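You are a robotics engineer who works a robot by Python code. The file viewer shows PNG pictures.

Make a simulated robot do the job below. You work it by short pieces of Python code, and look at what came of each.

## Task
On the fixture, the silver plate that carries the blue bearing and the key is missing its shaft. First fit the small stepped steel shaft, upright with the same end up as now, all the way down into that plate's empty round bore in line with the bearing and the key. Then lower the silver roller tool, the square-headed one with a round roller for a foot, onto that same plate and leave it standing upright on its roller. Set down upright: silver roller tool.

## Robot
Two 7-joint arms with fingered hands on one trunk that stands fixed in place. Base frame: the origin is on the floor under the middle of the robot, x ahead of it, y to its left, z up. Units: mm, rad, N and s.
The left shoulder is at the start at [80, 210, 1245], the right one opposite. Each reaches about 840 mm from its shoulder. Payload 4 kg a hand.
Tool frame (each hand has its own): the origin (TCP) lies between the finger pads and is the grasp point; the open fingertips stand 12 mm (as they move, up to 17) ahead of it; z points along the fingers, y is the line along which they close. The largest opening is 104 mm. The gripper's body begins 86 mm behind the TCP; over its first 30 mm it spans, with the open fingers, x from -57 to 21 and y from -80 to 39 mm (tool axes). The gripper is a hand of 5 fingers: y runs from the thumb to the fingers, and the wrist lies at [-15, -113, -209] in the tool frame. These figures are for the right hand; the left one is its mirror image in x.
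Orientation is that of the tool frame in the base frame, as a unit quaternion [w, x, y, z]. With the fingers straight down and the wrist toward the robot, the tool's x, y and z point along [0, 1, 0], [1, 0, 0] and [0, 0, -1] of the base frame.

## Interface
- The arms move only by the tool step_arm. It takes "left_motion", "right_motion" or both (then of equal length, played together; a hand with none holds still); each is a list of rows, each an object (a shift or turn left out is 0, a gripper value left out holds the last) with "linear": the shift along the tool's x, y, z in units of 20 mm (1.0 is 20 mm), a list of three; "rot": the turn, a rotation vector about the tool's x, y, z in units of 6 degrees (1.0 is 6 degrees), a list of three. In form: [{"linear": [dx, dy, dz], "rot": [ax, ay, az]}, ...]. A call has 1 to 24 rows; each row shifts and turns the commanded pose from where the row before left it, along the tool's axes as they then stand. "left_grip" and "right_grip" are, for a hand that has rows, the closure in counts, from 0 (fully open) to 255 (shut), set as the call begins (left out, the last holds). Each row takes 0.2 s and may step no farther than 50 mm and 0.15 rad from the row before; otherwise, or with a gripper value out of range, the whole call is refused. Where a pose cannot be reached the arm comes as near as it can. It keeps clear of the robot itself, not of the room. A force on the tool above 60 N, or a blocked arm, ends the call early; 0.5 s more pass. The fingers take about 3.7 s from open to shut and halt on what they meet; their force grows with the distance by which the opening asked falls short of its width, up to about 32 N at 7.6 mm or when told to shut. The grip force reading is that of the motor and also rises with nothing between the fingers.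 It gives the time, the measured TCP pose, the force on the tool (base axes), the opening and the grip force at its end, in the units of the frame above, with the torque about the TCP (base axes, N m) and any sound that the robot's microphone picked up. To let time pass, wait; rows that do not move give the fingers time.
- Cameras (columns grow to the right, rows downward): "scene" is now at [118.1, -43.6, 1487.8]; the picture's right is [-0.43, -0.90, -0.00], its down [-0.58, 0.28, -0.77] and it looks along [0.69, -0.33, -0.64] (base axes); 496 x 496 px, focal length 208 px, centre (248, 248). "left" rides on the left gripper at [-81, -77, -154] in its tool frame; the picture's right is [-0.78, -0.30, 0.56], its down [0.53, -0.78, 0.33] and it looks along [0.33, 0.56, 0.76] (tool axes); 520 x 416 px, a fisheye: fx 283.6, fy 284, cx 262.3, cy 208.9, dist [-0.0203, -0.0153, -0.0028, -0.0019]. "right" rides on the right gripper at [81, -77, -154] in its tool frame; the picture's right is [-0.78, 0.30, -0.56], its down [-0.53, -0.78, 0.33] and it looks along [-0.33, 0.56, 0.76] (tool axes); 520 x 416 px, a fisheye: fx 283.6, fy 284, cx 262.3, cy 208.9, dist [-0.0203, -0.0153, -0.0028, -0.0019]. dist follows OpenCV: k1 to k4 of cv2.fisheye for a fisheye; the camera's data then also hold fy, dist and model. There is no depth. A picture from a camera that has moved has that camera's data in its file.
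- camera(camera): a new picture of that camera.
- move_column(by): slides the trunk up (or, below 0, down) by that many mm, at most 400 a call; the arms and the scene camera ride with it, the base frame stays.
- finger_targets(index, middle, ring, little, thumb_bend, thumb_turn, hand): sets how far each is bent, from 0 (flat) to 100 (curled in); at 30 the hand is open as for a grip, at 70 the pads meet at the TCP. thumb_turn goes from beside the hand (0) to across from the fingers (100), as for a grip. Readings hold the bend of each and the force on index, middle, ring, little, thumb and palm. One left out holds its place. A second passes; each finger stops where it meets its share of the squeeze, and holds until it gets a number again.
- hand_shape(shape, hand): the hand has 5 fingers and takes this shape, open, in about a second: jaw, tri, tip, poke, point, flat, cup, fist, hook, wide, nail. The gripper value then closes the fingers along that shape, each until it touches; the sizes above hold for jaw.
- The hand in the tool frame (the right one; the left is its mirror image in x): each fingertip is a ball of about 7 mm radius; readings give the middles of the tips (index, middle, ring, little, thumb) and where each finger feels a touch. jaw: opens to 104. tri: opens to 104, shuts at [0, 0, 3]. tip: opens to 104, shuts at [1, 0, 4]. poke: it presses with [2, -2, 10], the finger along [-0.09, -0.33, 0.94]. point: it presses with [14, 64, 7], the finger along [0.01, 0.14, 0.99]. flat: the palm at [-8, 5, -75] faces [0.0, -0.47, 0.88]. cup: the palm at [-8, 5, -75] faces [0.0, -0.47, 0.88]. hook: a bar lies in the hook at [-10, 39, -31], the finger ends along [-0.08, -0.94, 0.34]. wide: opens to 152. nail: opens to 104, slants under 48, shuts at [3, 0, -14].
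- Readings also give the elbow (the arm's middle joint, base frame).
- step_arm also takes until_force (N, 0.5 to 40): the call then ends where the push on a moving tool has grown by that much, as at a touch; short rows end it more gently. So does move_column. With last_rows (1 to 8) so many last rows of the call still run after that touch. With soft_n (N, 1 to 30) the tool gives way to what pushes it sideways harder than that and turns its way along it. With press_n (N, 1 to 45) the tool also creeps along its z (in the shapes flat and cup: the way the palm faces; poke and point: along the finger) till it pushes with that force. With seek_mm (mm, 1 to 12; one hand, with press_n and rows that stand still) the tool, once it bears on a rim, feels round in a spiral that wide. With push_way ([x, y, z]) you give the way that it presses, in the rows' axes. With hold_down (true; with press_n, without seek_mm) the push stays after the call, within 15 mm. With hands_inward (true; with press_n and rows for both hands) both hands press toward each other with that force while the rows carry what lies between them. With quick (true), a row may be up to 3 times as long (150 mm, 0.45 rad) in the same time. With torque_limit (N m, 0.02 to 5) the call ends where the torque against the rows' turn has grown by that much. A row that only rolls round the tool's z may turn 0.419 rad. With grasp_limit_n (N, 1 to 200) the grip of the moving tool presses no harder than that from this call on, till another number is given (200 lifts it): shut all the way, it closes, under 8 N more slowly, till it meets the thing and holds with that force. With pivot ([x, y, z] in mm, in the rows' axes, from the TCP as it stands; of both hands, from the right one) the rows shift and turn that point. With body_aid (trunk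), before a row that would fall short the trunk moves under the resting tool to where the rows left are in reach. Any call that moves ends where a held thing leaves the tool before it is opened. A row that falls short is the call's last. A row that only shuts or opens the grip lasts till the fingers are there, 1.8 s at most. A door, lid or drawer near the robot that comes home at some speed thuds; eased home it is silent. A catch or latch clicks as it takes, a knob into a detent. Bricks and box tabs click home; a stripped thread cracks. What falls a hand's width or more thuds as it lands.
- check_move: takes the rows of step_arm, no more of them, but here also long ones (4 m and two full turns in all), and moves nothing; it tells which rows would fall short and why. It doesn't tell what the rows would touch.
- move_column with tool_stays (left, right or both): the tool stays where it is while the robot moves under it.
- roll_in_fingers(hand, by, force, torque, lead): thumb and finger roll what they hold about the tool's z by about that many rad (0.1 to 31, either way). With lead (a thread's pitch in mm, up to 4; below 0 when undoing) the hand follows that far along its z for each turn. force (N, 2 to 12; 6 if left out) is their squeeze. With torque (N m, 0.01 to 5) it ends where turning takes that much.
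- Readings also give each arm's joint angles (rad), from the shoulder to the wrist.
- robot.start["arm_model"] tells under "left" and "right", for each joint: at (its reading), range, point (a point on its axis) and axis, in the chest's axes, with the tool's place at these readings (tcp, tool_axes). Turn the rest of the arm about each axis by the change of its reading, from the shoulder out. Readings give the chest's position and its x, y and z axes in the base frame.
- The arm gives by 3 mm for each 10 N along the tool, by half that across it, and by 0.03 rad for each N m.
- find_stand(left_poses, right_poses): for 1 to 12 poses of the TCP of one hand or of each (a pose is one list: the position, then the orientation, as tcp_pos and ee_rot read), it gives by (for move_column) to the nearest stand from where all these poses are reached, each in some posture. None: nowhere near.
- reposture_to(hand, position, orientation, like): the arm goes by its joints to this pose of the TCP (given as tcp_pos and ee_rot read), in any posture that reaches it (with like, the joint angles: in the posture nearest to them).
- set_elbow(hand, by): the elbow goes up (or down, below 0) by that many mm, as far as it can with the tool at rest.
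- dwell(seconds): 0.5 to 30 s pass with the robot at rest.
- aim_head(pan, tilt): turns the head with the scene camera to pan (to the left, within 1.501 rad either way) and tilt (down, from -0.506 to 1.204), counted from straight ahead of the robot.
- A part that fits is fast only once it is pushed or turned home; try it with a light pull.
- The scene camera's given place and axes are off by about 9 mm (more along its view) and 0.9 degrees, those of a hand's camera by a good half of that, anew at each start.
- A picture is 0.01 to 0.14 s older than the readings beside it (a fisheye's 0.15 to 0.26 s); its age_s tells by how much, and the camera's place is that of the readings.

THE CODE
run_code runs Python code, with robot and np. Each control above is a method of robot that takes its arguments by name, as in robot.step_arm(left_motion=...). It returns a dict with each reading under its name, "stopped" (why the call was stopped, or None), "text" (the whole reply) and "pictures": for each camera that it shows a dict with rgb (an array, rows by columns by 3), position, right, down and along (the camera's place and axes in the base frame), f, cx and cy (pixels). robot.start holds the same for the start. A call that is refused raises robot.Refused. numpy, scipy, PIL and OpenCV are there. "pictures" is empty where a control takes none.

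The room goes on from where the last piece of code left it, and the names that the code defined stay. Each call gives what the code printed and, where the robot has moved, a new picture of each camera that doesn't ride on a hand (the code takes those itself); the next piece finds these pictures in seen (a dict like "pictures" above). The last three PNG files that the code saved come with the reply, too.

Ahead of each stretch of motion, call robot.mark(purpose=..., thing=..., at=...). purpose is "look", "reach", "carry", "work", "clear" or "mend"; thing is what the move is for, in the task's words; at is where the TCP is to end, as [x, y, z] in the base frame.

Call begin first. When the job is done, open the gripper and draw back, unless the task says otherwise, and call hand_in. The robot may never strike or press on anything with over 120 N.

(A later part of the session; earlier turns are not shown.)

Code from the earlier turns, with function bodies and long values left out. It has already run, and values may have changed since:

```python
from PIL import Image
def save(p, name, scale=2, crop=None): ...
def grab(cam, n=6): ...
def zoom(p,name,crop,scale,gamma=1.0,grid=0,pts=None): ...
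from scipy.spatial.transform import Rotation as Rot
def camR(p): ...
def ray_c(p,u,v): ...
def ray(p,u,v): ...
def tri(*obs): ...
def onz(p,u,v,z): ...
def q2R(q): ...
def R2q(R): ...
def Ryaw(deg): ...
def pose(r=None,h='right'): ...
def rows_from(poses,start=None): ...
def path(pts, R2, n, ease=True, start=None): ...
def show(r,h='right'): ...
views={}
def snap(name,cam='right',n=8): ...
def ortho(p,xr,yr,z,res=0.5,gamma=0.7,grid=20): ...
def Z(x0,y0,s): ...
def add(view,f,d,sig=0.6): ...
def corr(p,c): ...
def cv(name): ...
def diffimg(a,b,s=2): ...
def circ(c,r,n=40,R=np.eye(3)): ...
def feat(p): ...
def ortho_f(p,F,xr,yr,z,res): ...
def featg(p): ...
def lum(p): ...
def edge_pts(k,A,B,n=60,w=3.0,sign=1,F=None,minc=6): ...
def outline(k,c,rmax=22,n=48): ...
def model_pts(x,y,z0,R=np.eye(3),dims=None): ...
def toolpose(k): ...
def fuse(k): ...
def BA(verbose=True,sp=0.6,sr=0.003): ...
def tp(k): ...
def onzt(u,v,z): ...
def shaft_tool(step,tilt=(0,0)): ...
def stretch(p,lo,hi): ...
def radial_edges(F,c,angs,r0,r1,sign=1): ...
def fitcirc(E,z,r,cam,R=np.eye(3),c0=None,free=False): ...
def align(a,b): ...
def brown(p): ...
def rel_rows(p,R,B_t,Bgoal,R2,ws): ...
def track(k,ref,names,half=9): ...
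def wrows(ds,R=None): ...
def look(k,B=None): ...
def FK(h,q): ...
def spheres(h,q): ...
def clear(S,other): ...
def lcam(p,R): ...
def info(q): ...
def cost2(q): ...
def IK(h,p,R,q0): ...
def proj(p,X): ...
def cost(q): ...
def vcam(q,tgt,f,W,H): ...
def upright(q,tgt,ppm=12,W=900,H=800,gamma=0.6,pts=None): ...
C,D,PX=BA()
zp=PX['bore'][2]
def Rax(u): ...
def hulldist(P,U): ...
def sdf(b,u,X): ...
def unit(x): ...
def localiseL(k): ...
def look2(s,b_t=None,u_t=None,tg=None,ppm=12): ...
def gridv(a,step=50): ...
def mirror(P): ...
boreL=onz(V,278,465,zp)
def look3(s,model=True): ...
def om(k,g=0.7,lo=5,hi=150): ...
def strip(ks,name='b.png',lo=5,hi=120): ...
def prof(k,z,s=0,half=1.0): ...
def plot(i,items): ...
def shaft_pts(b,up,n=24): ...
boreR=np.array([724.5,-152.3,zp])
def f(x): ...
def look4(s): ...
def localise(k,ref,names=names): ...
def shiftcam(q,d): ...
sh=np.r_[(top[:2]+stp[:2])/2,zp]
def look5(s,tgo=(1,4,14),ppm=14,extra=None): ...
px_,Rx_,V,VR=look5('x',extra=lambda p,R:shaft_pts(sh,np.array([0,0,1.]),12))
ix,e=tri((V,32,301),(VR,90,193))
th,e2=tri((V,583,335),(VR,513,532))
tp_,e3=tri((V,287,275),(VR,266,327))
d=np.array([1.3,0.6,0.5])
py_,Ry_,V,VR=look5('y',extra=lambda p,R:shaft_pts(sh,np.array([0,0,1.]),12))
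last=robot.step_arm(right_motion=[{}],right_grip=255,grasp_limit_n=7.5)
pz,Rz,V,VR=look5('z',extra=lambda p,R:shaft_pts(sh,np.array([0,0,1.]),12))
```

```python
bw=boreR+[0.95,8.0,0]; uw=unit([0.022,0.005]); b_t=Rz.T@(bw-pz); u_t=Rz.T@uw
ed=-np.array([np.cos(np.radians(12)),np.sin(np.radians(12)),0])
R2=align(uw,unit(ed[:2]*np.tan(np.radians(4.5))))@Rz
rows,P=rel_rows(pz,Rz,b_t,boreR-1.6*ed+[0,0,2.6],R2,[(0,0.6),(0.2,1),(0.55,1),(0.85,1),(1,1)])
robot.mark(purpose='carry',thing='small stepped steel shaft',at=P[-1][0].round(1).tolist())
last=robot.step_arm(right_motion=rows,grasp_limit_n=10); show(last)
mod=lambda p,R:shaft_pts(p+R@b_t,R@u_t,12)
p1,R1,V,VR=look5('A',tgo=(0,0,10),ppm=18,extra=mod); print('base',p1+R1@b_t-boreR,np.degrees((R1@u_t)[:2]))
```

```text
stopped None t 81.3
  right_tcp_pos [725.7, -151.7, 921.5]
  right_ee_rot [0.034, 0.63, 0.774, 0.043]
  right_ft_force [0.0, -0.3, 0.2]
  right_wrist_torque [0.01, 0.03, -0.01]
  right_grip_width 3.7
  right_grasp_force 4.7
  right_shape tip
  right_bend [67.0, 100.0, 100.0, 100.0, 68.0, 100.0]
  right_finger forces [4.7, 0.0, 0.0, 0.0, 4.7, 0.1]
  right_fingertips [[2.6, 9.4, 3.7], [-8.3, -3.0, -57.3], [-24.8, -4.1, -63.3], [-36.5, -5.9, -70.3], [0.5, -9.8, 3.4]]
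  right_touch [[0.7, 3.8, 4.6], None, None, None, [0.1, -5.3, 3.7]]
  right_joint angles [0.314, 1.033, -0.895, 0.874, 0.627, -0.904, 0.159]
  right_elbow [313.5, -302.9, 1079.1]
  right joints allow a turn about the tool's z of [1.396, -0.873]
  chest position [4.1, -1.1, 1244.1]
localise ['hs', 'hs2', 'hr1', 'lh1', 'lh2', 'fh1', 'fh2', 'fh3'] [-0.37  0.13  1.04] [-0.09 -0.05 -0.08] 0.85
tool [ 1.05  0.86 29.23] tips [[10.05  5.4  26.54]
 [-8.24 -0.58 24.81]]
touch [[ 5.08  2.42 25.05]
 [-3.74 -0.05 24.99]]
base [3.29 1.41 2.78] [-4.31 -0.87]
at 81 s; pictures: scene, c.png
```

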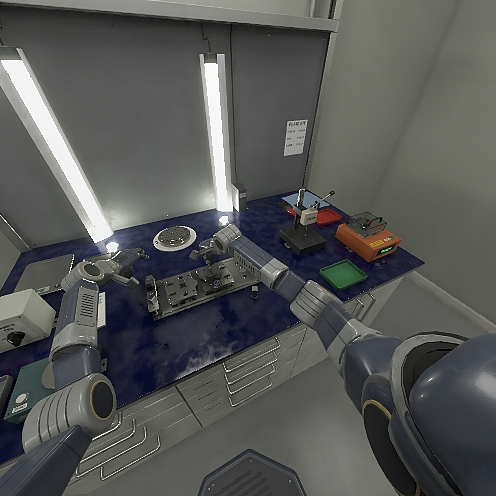

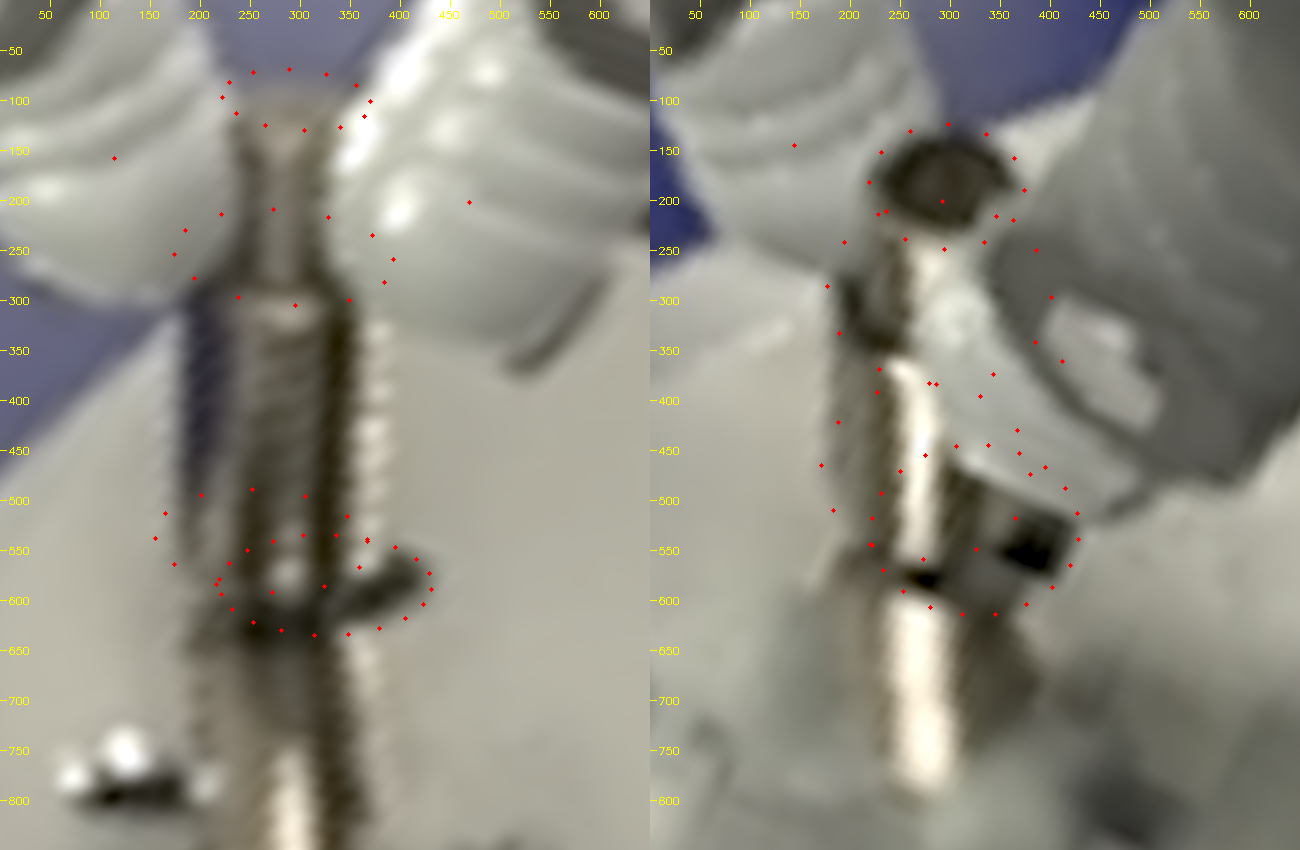

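```python
bw,e=tri((V,281,553),(VR,280,490)); tw_,e2=tri((V,292,122),(VR,295,187)); uw=(tw_-bw)/np.linalg.norm(tw_-bw); print(bw-boreR,e,tw_-boreR,e2,np.degrees(uw[:2]))
b_t=R1.T@(bw-p1); u_t=R1.T@uw
off=(bw-boreR)*[1,1,0]; ed=-off/np.linalg.norm(off)
R2=align(uw,unit(ed[:2]*np.tan(np.radians(5))))@R1
rows,P=rel_rows(p1,R1,b_t,boreR-1.9*ed+[0,0,0.6],R2,[(0.35,0.2),(0.75,0.6),(1,1)])
down_t=(R2.T@np.array([0,0,-1.])).tolist()
robot.mark(purpose='work',thing='small stepped steel shaft',at=(boreR+[0,0,14]).round(1).tolist())
last=robot.step_arm(right_motion=rows+[{}],press_n=1,push_way=down_t); show(last)
p1,R1,V,VR=look5('B',tgo=(0,0,10),ppm=18,extra=mod); print('base',p1+R1@b_t-boreR,np.degrees((R1@u_t)[:2]))
```

```text
[1.98 1.8  2.46] [0.09 0.09] [ 1.96  0.54 28.34] [0.29 0.29] [-0.05 -2.78]
stopped None t 82.3
  right_tcp_pos [722.7, -152.7, 918.1]
  right_ee_rot [0.056, 0.628, 0.773, 0.067]
  right_ft_force [-0.7, -0.2, 0.6]
  right_wrist_torque [-0.01, 0.01, 0.01]
  right_grip_width 3.8
  right_grasp_force 4.5
  right_shape tip
  right_bend [67.0, 99.0, 100.0, 100.0, 68.0, 100.0]
  right_finger forces [5.0, 0.0, 0.1, 0.1, 5.0, 0.0]
  right_fingertips [[2.6, 9.4, 3.7], [-8.3, -3.0, -57.3], [-25.3, -5.5, -63.8], [-35.7, -5.8, -69.1], [0.5, -9.8, 3.4]]
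  right_touch [[0.8, 3.6, 5.4], None, None, None, [-0.3, -5.4, 4.8]]
  right_joint angles [0.354, 0.974, -0.904, 0.949, 0.574, -0.848, 0.182]
  right_elbow [301.7, -307.8, 1066.1]
  right joints allow a turn about the tool's z of [1.396, -0.873]
  chest position [4.4, 0.5, 1245.2]
localise ['hs2', 'hr1', 'lh1', 'lh2', 'fh1', 'fh2', 'fh3'] [1.62 0.17 0.22] [-0.09 -0.16  0.17] 0.79
tool [-2.27 -0.94 27.27] tips [[  6.88   3.63  25.23]
 [-11.26  -2.29  22.25]]
touch [[ 1.94  0.76 22.56]
 [-6.62 -2.14 21.62]]
base [0.36 0.41 0.64] [-3.7  -3.65]
at 82 s; pictures: scene, c.png
```

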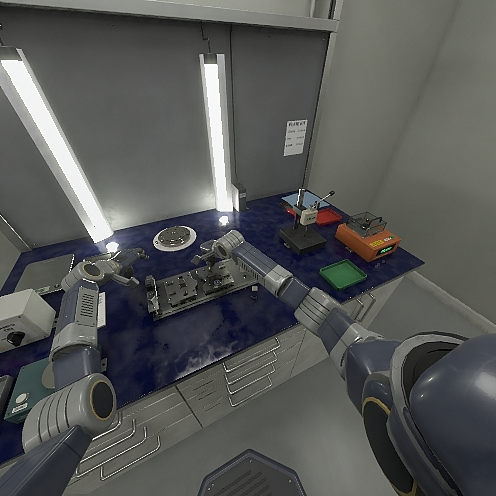

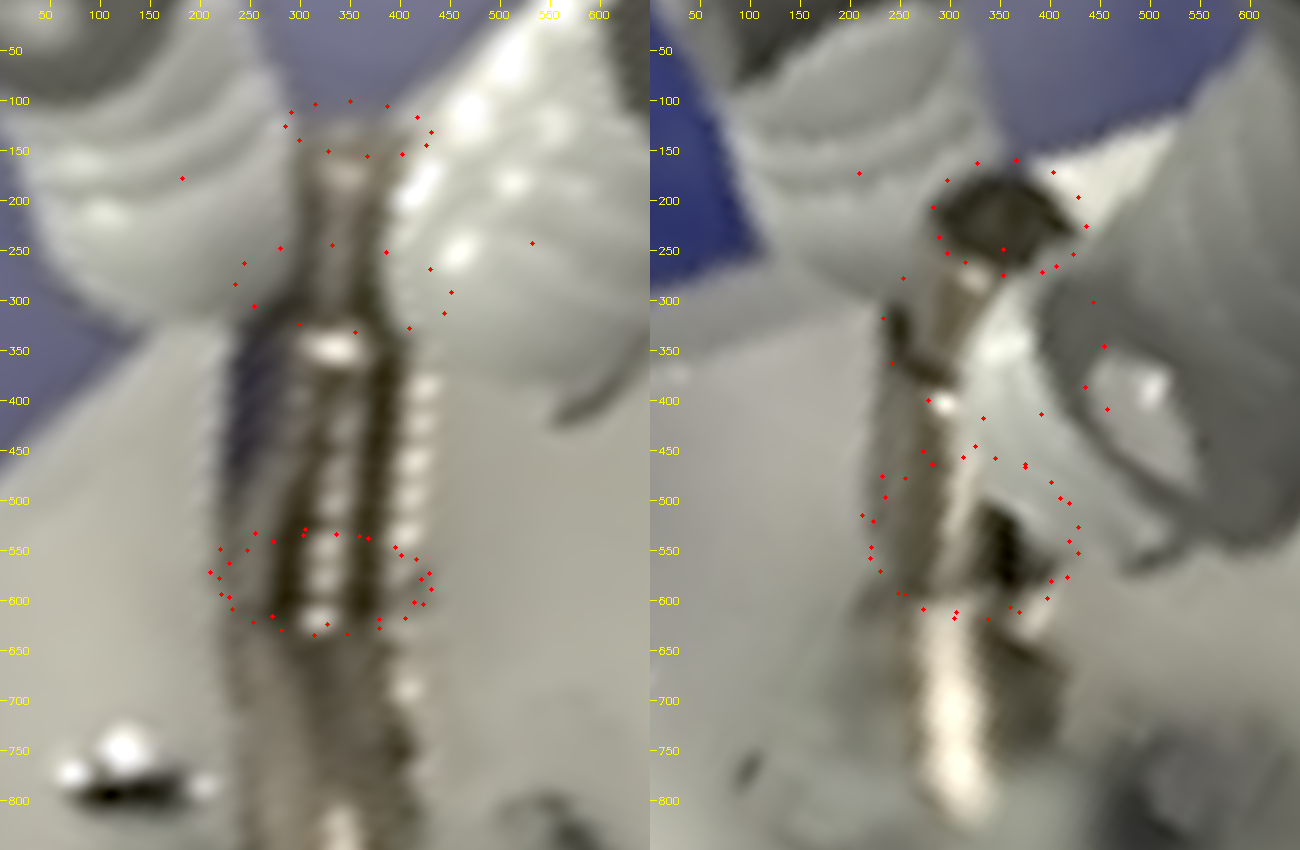

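```python
last=robot.step_arm(right_motion=wrows([ed*0.3]*3+[[0,0,0]]*3),press_n=2,push_way=down_t); show(last)
p1,R1,V,VR=look5('C',tgo=(0,0,10),ppm=18,extra=mod); print('base',p1+R1@b_t-boreR,np.degrees((R1@u_t)[:2]))
```

```text
stopped None t 83.7
  right_tcp_pos [722.3, -152.8, 917.8]
  right_ee_rot [0.054, 0.628, 0.773, 0.067]
  right_ft_force [-0.3, 1.8, 3.3]
  right_mean force [-0.43, 0.0, 2.04]
  right_wrist_torque [0.02, 0.0, -0.02]
  right_grip_width 2.9
  right_grasp_force 9.8
  right_shape tip
  right_bend [68.0, 100.0, 100.0, 100.0, 69.0, 100.0]
  right_finger forces [10.2, 0.1, 0.0, 0.0, 9.9, 0.0]
  right_fingertips [[0.9, 8.2, 3.5], [-8.0, -2.1, -59.5], [-25.2, -3.9, -65.2], [-36.9, -5.5, -69.2], [1.2, -9.0, 3.0]]
  right_touch [[0.6, 4.6, 5.3], None, None, None, [-0.2, -4.0, 4.0]]
  right_joint angles [0.356, 0.972, -0.904, 0.949, 0.576, -0.848, 0.178]
  right_elbow [297.3, -309.2, 1066.1]
  right joints allow a turn about the tool's z of [1.396, -0.873]
  chest position [4.3, 0.7, 1245.2]
localise ['hs', 'hs2', 'hr1', 'lh1', 'lh2', 'fh1', 'fh2', 'fh3'] [0.09 0.64 0.91] [-0.07  0.07 -0.05] 1.28
tool [-2.58 -1.06 25.96] tips [[  5.73   1.6   23.91]
 [-11.    -1.61  21.46]]
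touch [[ 2.62  0.63 21.52]
 [-5.72 -1.94 21.33]]
base [ 0.08  0.17 -0.68] [-3.76 -3.4 ]
at 84 s; pictures: scene, c.png
```

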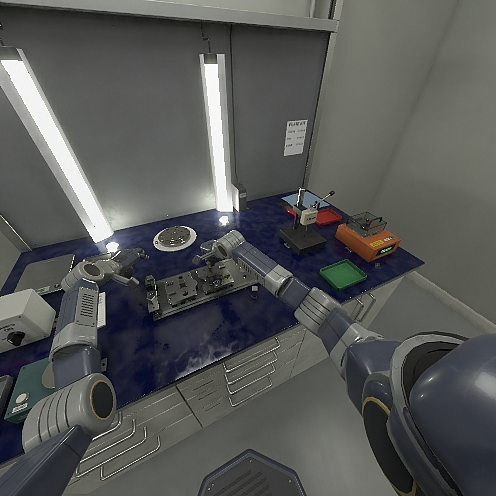

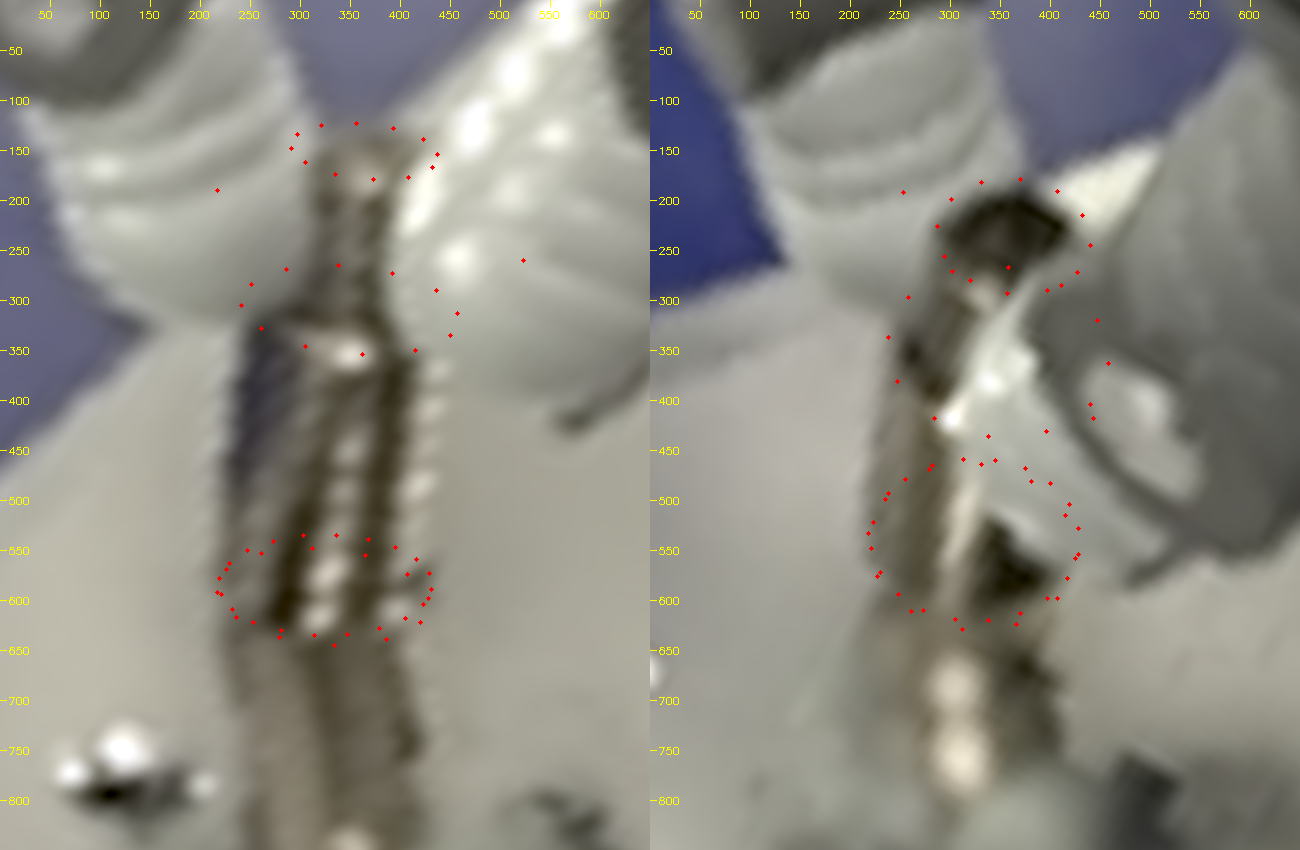

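```python
ed=np.array([-0.86,-0.51,0])
def turn_rows(axis_w,deg,n,shift=(0,0,0)):
    R=pose()[1]; return [{'rot':(R.T@axis_w*deg/n/6).tolist(),'linear':(R.T@np.array(shift,float)/n/20).tolist()} for i in range(n)]
ax=np.cross(ed,[0,0,1.]); ax/=np.linalg.norm(ax)   # turning about ax takes the top away from ed
last=robot.step_arm(right_motion=turn_rows(ax,3.2,5)+[{}]*3,press_n=1.5,push_way=down_t,pivot=[0.5,0,4]); show(last)
p1,R1,V,VR=look5('E',tgo=(0,0,10),ppm=18,extra=mod); print('base',p1+R1@b_t-boreR,np.degrees((R1@u_t)[:2]))
```

```text
stopped None t 85.5
  right_tcp_pos [721.1, -152.1, 917.2]
  right_ee_rot [0.043, 0.629, 0.775, 0.04]
  right_ft_force [-0.1, 0.9, 0.9]
  right_mean force [0.12, 0.65, -0.21]
  right_wrist_torque [0.0, 0.01, -0.04]
  right_grip_width 2.4
  right_grasp_force 9.8
  right_shape tip
  right_bend [67.0, 100.0, 100.0, 100.0, 69.0, 100.0]
  right_finger forces [10.7, 0.0, 0.0, 0.1, 9.0, 0.1]
  right_fingertips [[1.5, 8.7, 4.2], [-8.0, -2.1, -59.5], [-25.2, -3.9, -65.2], [-36.9, -5.5, -69.2], [1.2, -9.0, 3.0]]
  right_touch [[0.8, 5.1, 4.3], None, None, None, [-0.6, -3.9, 3.7]]
  right_joint angles [0.326, 1.009, -0.902, 0.902, 0.595, -0.895, 0.169]
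  right_elbow [309.7, -304.9, 1072.7]
  right joints allow a turn about the tool's z of [1.396, -0.873]
  chest position [3.8, -0.8, 1244.3]
localise ['hs', 'hs2', 'hr1', 'lh1', 'lh2', 'fh1', 'fh2', 'fh3'] [0.72 0.61 1.17] [-0.03  0.05  0.06] 0.92
tool [-2.16 -1.13 24.95] tips [[  6.48   2.17  21.79]
 [-10.79  -1.79  20.89]]
touch [[ 3.14  0.74 21.27]
 [-5.39 -2.49 20.83]]
base [-0.81 -0.56 -1.8 ] [-0.95 -1.99]
at 86 s; pictures: scene, c.png
```

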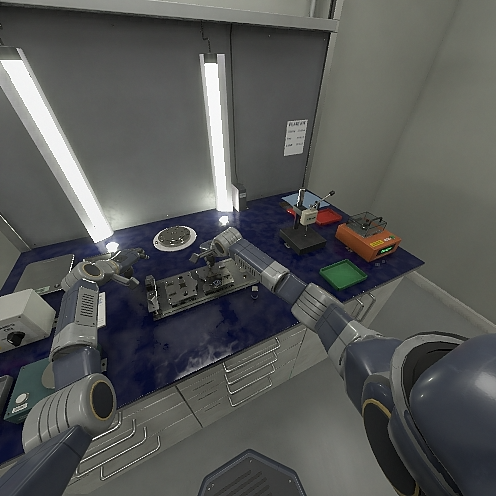

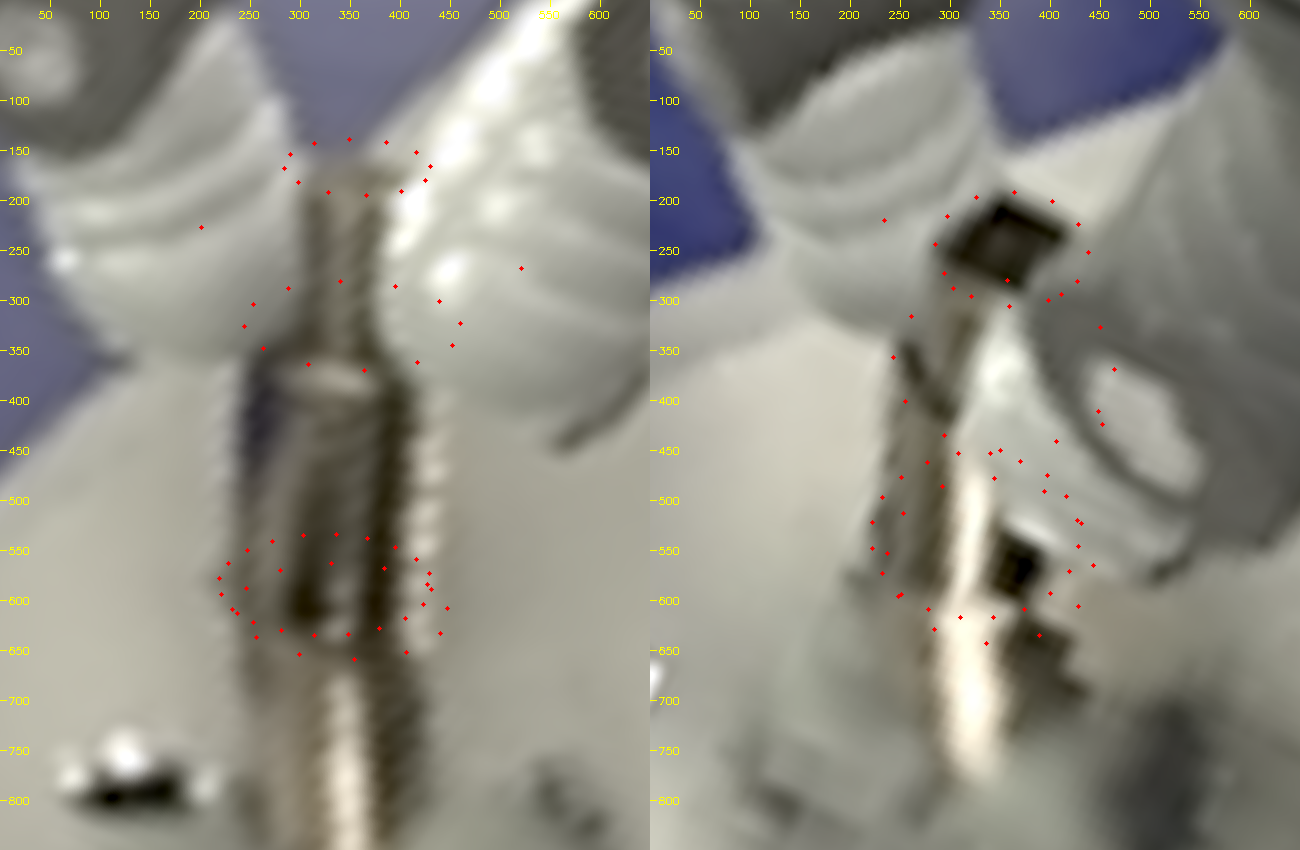

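```python
last=robot.step_arm(right_motion=wrows([[0.35,0.35,-0.6],[0.25,0.3,-1.0]]+[[0,0,-1.3]]*8),until_force=5,soft_n=1.5); show(last)
p1,R1,V,VR=look5('F',tgo=(0,0,8),ppm=18,extra=mod); print('base',p1+R1@b_t-boreR,np.degrees((R1@u_t)[:2]))
```

```text
stopped stopped in row 9 (right hand): the force on the tool changed by as much as was asked; the commanded pose now lies on the row's line, as far along as the tool got t 87.7
  right_tcp_pos [721.1, -151.7, 910.6]
  right_ee_rot [0.043, 0.629, 0.775, 0.039]
  right_ft_force [0.0, -0.7, 1.3]
  right_wrist_torque [-0.02, -0.01, 0.01]
  right_grip_width 2.9
  right_grasp_force 8.7
  right_shape tip
  right_bend [67.0, 100.0, 100.0, 100.0, 69.0, 100.0]
  right_finger forces [8.8, 0.0, 0.0, 0.0, 9.9, 0.0]
  right_fingertips [[1.5, 8.7, 4.2], [-7.9, -2.2, -58.0], [-24.7, -5.3, -64.8], [-36.9, -5.5, -69.2], [-0.2, -8.5, 3.4]]
  right_touch [[0.0, 4.9, 4.0], None, None, None, [-0.3, -3.5, 4.6]]
  right_joint angles [0.316, 1.007, -0.899, 0.883, 0.592, -0.883, 0.166]
  right_elbow [310.7, -303.1, 1073.3]
  right joints allow a turn about the tool's z of [1.396, -0.873]
  chest position [3.5, -0.9, 1244.2]
localise ['hs', 'hs2', 'hr1', 'lh1', 'lh2', 'fh1', 'fh2', 'fh3'] [0.44 0.7  0.89] [-0.01 -0.02 -0.  ] 0.69
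tool [-1.75  0.25 19.29] tips [[ 6.89  3.55 16.09]
 [-9.57 -1.67 14.93]]
touch [[ 3.48  1.3  15.88]
 [-4.55 -0.73 14.32]]
base [-0.47  0.82 -7.48] [-0.79 -1.98]
at 88 s; pictures: scene, c.png
```

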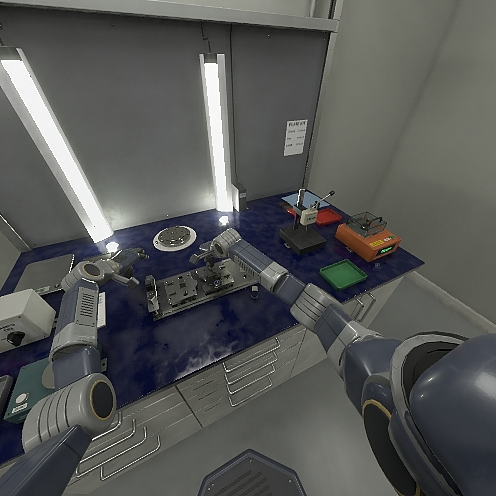

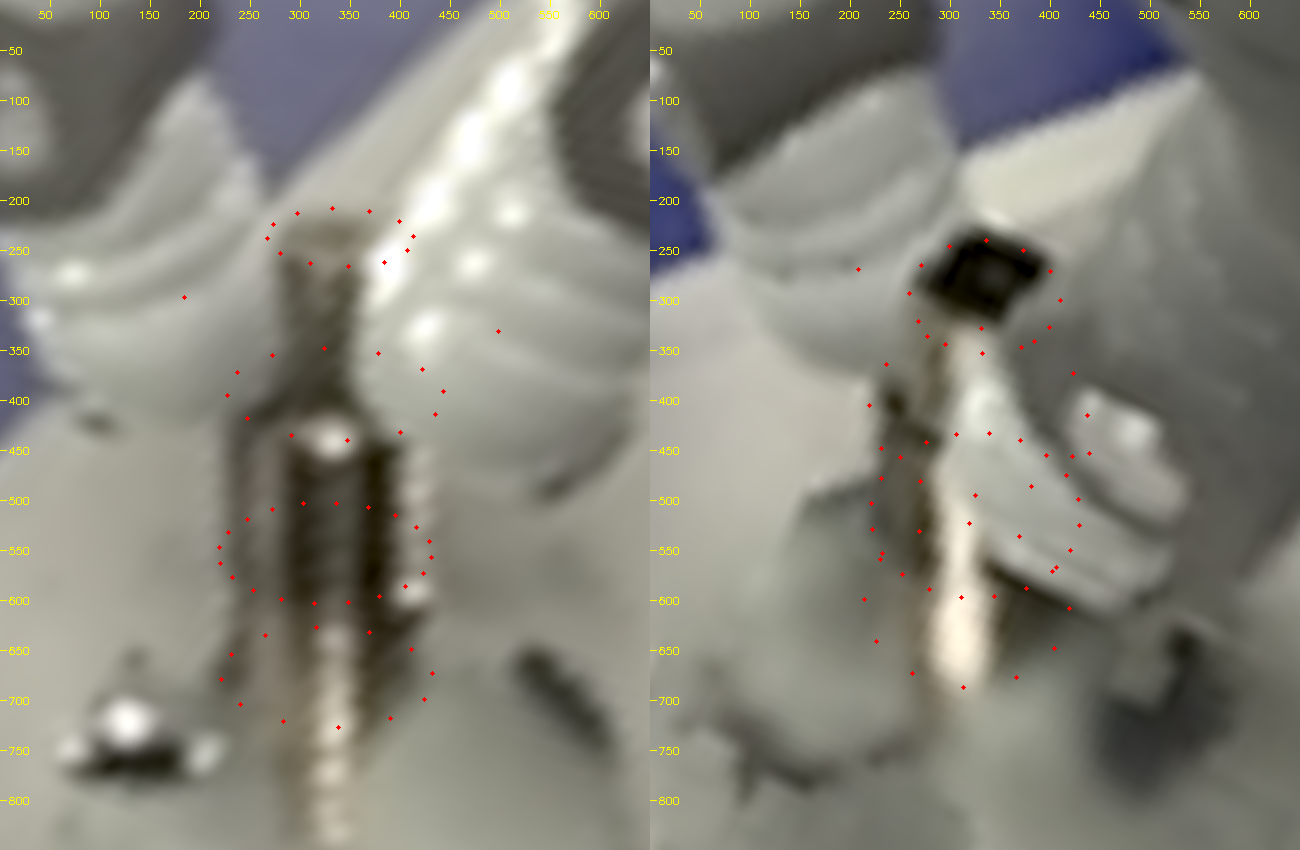

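```python
down_t=(pose()[1].T@np.array([0,0,-1.])).tolist()
last=robot.step_arm(right_motion=[{}]*6,press_n=8,push_way=down_t); show(last); print([(k,last[k]) for k in last if k not in robot.start])
p1,R1,V,VR=look5('G',tgo=(0,0,8),ppm=18,extra=mod); print('base',p1+R1@b_t-boreR,np.degrees((R1@u_t)[:2]))
A=[]
for k,c in (('rw',boreR),('rv',boreR),('r9',boreR),('rw',PX['lb'])):
    r=6 if c is boreR else 7.8
    pts=np.vstack([circ(c,r,24),circ(c-[0,0,8],r,24)[[0,1,2,3,19,20,21,22,23]],circ(c-[0,0,12],r,24)[[0,21,22,23]]])
    A.append(upright(stretch(cv(k),5,170),c,18,330,400,0.7,pts)[0])
Image.fromarray(np.hstack(A)).save('a.png')
```

```text
stopped None t 89.0
  right_tcp_pos [723.3, -152.0, 910.5]
  right_ee_rot [0.045, 0.629, 0.775, 0.042]
  right_ft_force [-2.8, -0.5, 7.4]
  right_mean force [-0.93, 0.03, 5.8]
  right_wrist_torque [0.01, 0.05, -0.06]
  right_grip_width 3.7
  right_grasp_force 9.5
  right_shape tip
  right_bend [68.0, 100.0, 100.0, 100.0, 69.0, 100.0]
  right_finger forces [10.5, 0.1, 0.0, 0.0, 14.3, 0.0]
  right_fingertips [[2.3, 8.5, 3.2], [-7.9, -2.2, -58.0], [-24.7, -4.6, -64.8], [-37.7, -5.6, -70.8], [-1.6, -9.0, 2.3]]
  right_touch [[0.7, 4.6, 3.4], None, None, None, [-1.6, -4.1, 5.3]]
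  right_joint angles [0.314, 1.005, -0.897, 0.876, 0.593, -0.871, 0.162]
  right_elbow [310.6, -301.2, 1070.5]
  right joints allow a turn about the tool's z of [1.396, -0.873]
  chest position [3.6, -0.4, 1244.8]
[('left_mean force', [-0.12, 0.15, 0.15]), ('right_mean force', [-0.93, 0.03, 5.8]), ('right_touch', [[0.7, 4.6, 3.4], None, None, None, [-1.6, -4.1, 5.3]]), ("right joints allow a turn about the tool's z of", [1.396, -0.873])]
localise ['hs', 'hs2', 'hr1', 'lh1', 'lh2', 'fh1', 'fh2', 'fh3'] [0.71 0.83 0.63] [0.04 0.02 0.02] 0.91
tool [-1.39  0.21 18.62] tips [[ 6.77  4.25 16.44]
 [-9.52 -3.19 15.26]]
touch [[ 3.34  1.88 15.79]
 [-4.39 -2.15 12.88]]
base [ 0.05  0.83 -8.13] [-1.15 -2.08]
at 89 s; pictures: scene, c.png, a.png
```

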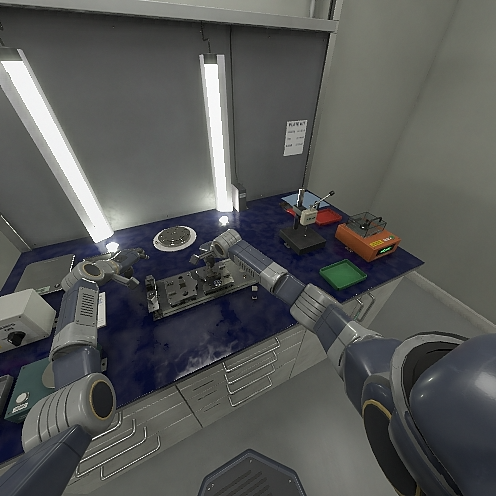

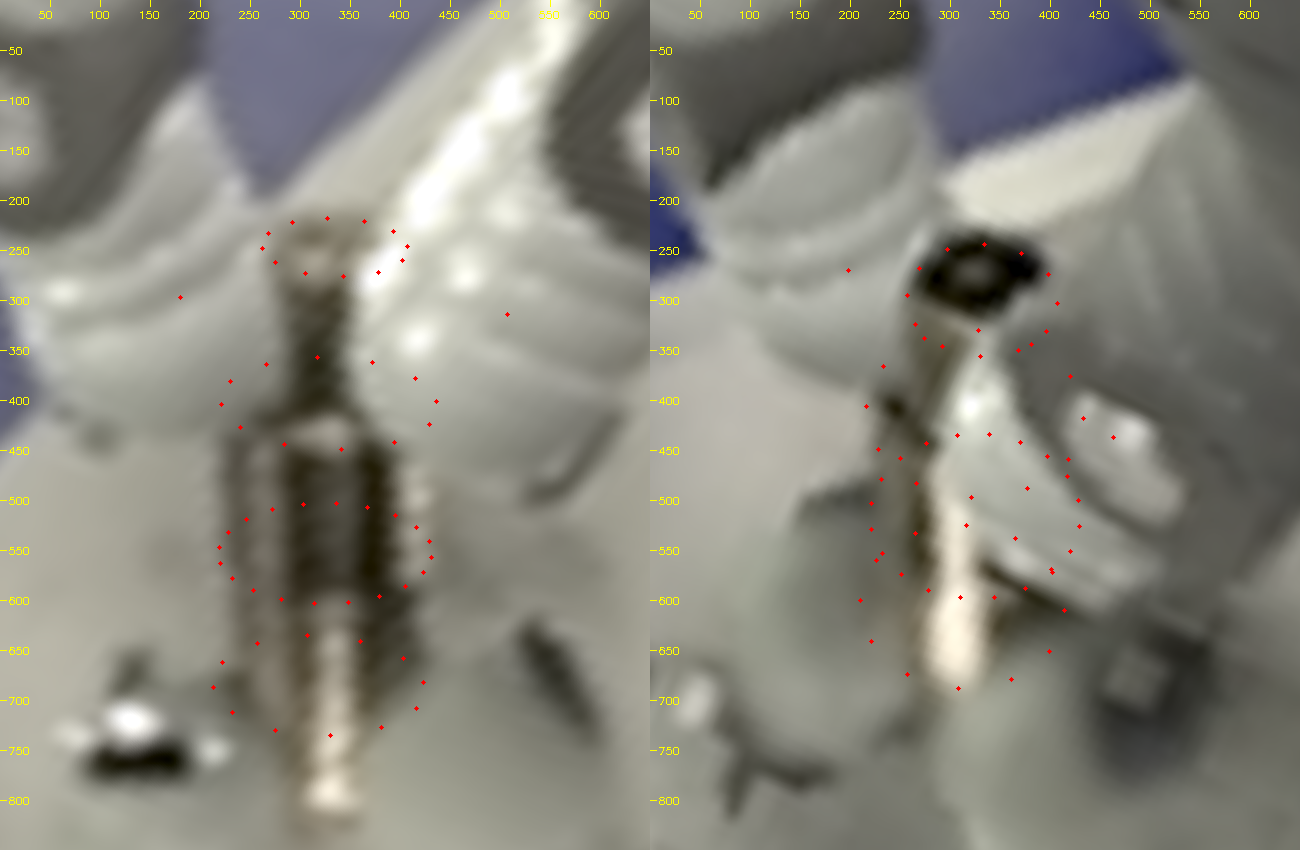

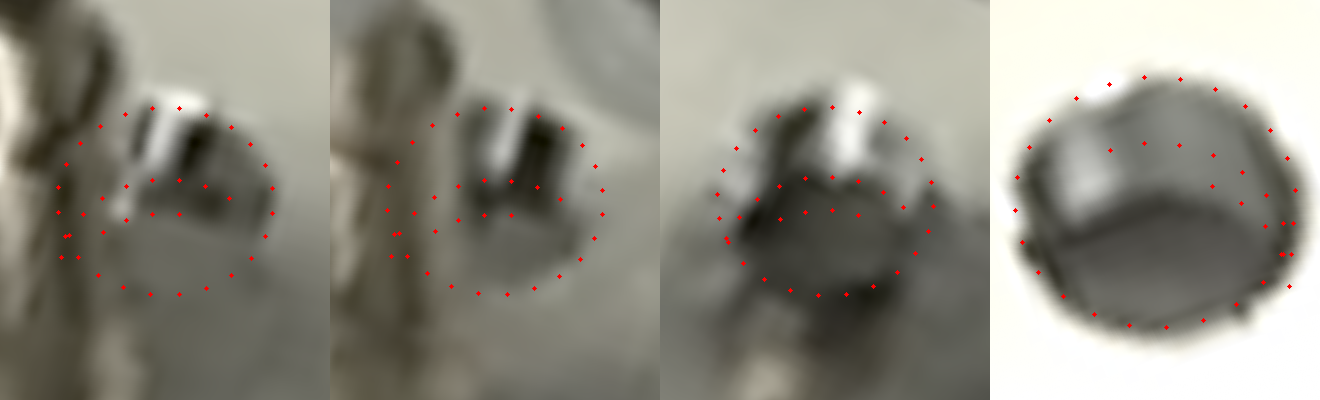

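```python
Image.fromarray(np.hstack([ortho(cv(k),(615,750),(-230,-90),zp,0.22,0.8,10) for k in ('r9','l0')])).save('a.png')
rc_=np.mean([PX[k] for k in ('rt1','rt2','rt3','rt4')],0); print(rc_)
def sq(c,yaw,h,z):
    Rz_=Rot.from_euler('z',yaw,degrees=True).as_matrix(); return np.array([[c[0],c[1],z]+Rz_@np.array([a*h,b*h,0]) for a,b in ((1,1),(1,-1),(-1,-1),(-1,1))])
pts=np.vstack([sq(rc_,-27,10,rc_[2]),sq(rc_,-27,10,878),circ([*rc_[:2],862],11,16),circ([*rc_[:2],855],11,16)[5:12]])
Image.fromarray(np.hstack([upright(stretch(cv(k),10,130),[*rc_[:2],880],9,330,700,0.7,pts)[0] for k in ('r2','r4','r6','l0')])).save('b.png')
```

```text
[ 543.31 -261.83  909.79]
at 89 s; pictures: a.png, b.png
```

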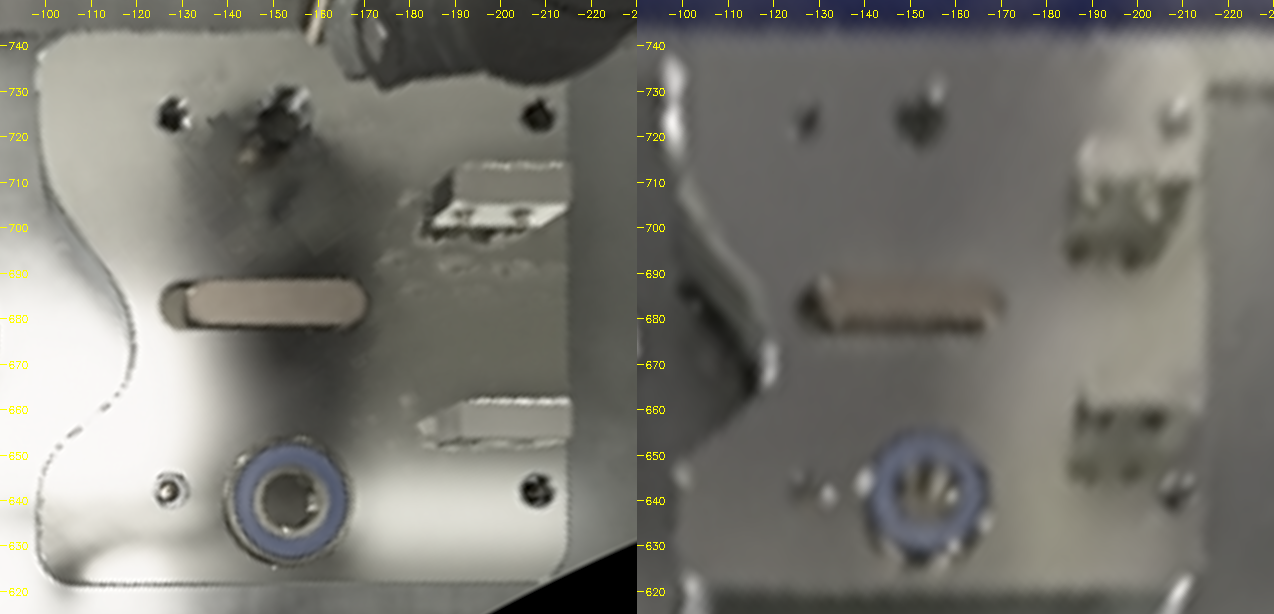

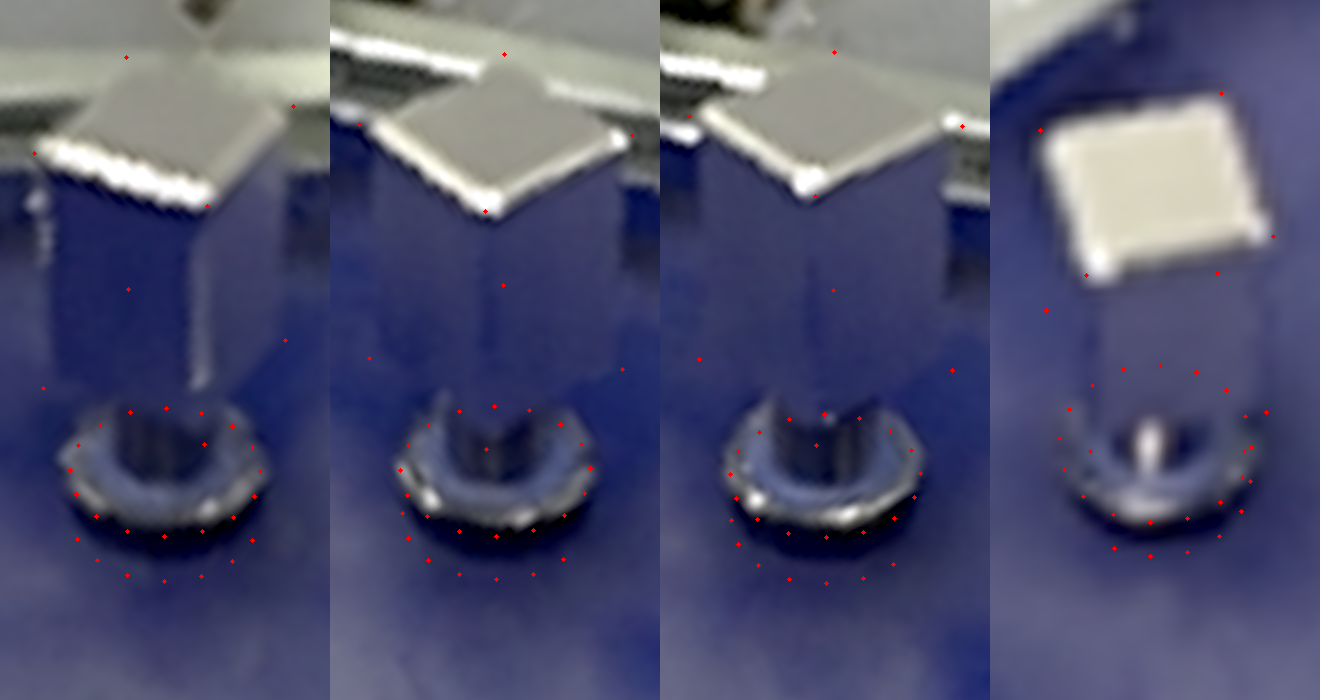

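```python
robot.mark(purpose='clear',thing='small stepped steel shaft',at=(p1+[0,0,2]).round(1).tolist())
last=robot.step_arm(right_motion=wrows([[0,0,0.7]]*3),right_grip=205); show(last)
if last['right_grip_width']>14 and max(last['right_finger forces'])<0.5:
    Rr_=Ryaw(-27); p,R=pose(); goal=np.array([543.0,-262.3,932])
    P=path([p+[0,0,75],goal+[20,10,60],goal],Rr_,14); print(np.array([a for a,b in P]).round().tolist())
    rows=rows_from(P); ck=robot.check_move(right_motion=rows)['text']; print(ck)
    if ck.startswith('every row'):
        robot.mark(purpose='reach',thing='silver roller tool',at=[543,-262,905])
        last=robot.step_arm(right_motion=rows,right_grip=150); show(last)
        snap('rH',n=14); fuse('rH'); snap('lH','left',n=14); localiseL('lH')
        zoom(views['rH'],'a.png',(0,0,520,416),2,0.7,20)
        a,V=upright(stretch(cv('lH'),5,150),boreL+[0,0,8],14,500,800,0.7,shaft_pts(boreL-[0,0,8],np.array([0,0,1.]),12)[12:])
        c,VR=upright(stretch(cv('rH'),5,150),rc_+[0,0,0],9,800,800,0.7,pts)
        Image.fromarray(np.hstack([a,gridv(c)])).save('c.png')
```

```text
stopped None t 90.9
  right_tcp_pos [723.0, -151.6, 907.8]
  right_ee_rot [0.045, 0.63, 0.774, 0.042]
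  right_ft_force [0.5, 0.5, 4.4]
  right_wrist_torque [0.04, 0.09, 0.0]
  right_grip_width 21.0
  right_grasp_force 0.0
  right_shape tip
  right_bend [61.0, 93.0, 95.0, 96.0, 61.0, 100.0]
  right_finger forces [0.0, 0.1, 0.0, 0.0, 3.4, 0.0]
  right_fingertips [[0.9, 18.1, 3.7], [-9.1, -4.0, -48.5], [-25.3, -7.1, -55.8], [-35.8, -8.0, -62.2], [1.0, -18.7, 3.1]]
  right_touch [None, None, None, None, [3.6, -21.9, 11.5]]
  right_joint angles [0.318, 0.998, -0.897, 0.878, 0.59, -0.869, 0.159]
  right_elbow [308.5, -303.2, 1072.0]
  right joints allow a turn about the tool's z of [1.396, -0.873]
  chest position [3.3, 0.2, 1244.3]
at 91 s; pictures: scene
```

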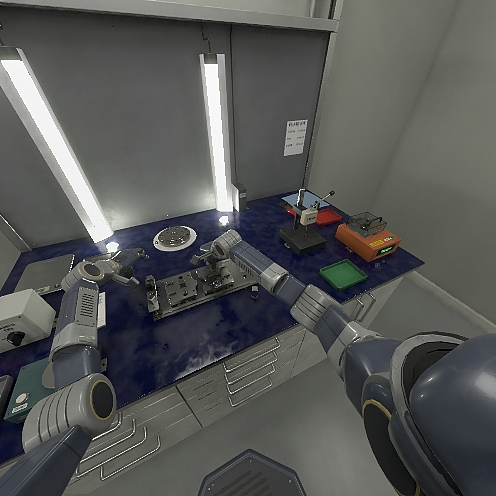

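```python
Rr_=Ryaw(-27); p,R=pose(); goal=np.array([543.0,-262.3,933])
P=[(p+[0,0,8],R)]+path([p+[0,0,80],goal+[20,10,60],goal],Rr_,14,start=(p+[0,0,8],R)); print(np.array([a for a,b in P]).round().tolist())
rows=rows_from(P); ck=robot.check_move(right_motion=rows)['text']; print(ck)
if ck.startswith('every row'):
    robot.mark(purpose='reach',thing='silver roller tool',at=[543,-262,905])
    last=robot.step_arm(right_motion=rows,right_grip=160); show(last)
    snap('rH',n=14); fuse('rH'); snap('lH','left',n=14); localiseL('lH')
    zoom(views['rH'],'a.png',(0,0,520,416),2,0.7,20)
    a,V=upright(stretch(cv('lH'),5,150),boreL+[0,0,8],14,500,800,0.7,shaft_pts(boreL-[0,0,8],np.array([0,0,1.]),12)[12:])
    c,VR=upright(stretch(cv('rH'),5,150),rc_+[0,0,0],9,800,800,0.7,pts)
    Image.fromarray(np.hstack([a,gridv(c)])).save('c.png')
```

```text
[[723.0, -152.0, 916.0], [722.0, -152.0, 924.0], [718.0, -155.0, 936.0], [709.0, -161.0, 949.0], [695.0, -169.0, 959.0], [678.0, -180.0, 967.0], [659.0, -192.0, 972.0], [639.0, -204.0, 974.0], [619.0, -217.0, 974.0], [599.0, -229.0, 971.0], [581.0, -240.0, 966.0], [566.0, -249.0, 959.0], [554.0, -256.0, 950.0], [547.0, -260.0, 941.0], [543.0, -262.0, 933.0]]
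every row is in reach
right fingertips at the last pose, as now bent (base frame): [[559.0, -271.0, 929.0], [536.0, -269.0, 981.0], [526.0, -282.0, 989.0], [520.0, -292.0, 995.0], [527.0, -254.0, 930.0]]
stopped None t 95.0
  right_tcp_pos [544.2, -262.6, 933.4]
  right_ee_rot [-0.001, 0.85, 0.526, -0.001]
  right_ft_force [-0.6, 0.0, 0.3]
  right_wrist_torque [0.03, -0.02, -0.03]
  right_grip_width 36.9
  right_grasp_force 0.0
  right_shape tip
  right_bend [55.0, 93.0, 95.0, 96.0, 56.0, 100.0]
  right_finger forces [0.0, 0.0, 0.0, 0.0, 0.1, 0.1]
  right_fingertips [[0.0, 26.4, 3.0], [-8.6, -3.9, -46.6], [-25.3, -7.1, -55.8], [-36.0, -9.1, -62.0], [0.3, -26.9, 3.1]]
  right_joint angles [0.744, 0.649, -0.976, 1.696, 0.115, -1.569, 0.757]
  right_elbow [194.4, -337.5, 998.7]
  right joints allow a turn about the tool's z of [0.873, -3.491]
  chest position [2.9, -0.3, 1243.9]
at 95 s; pictures: scene, a.png, c.png
```

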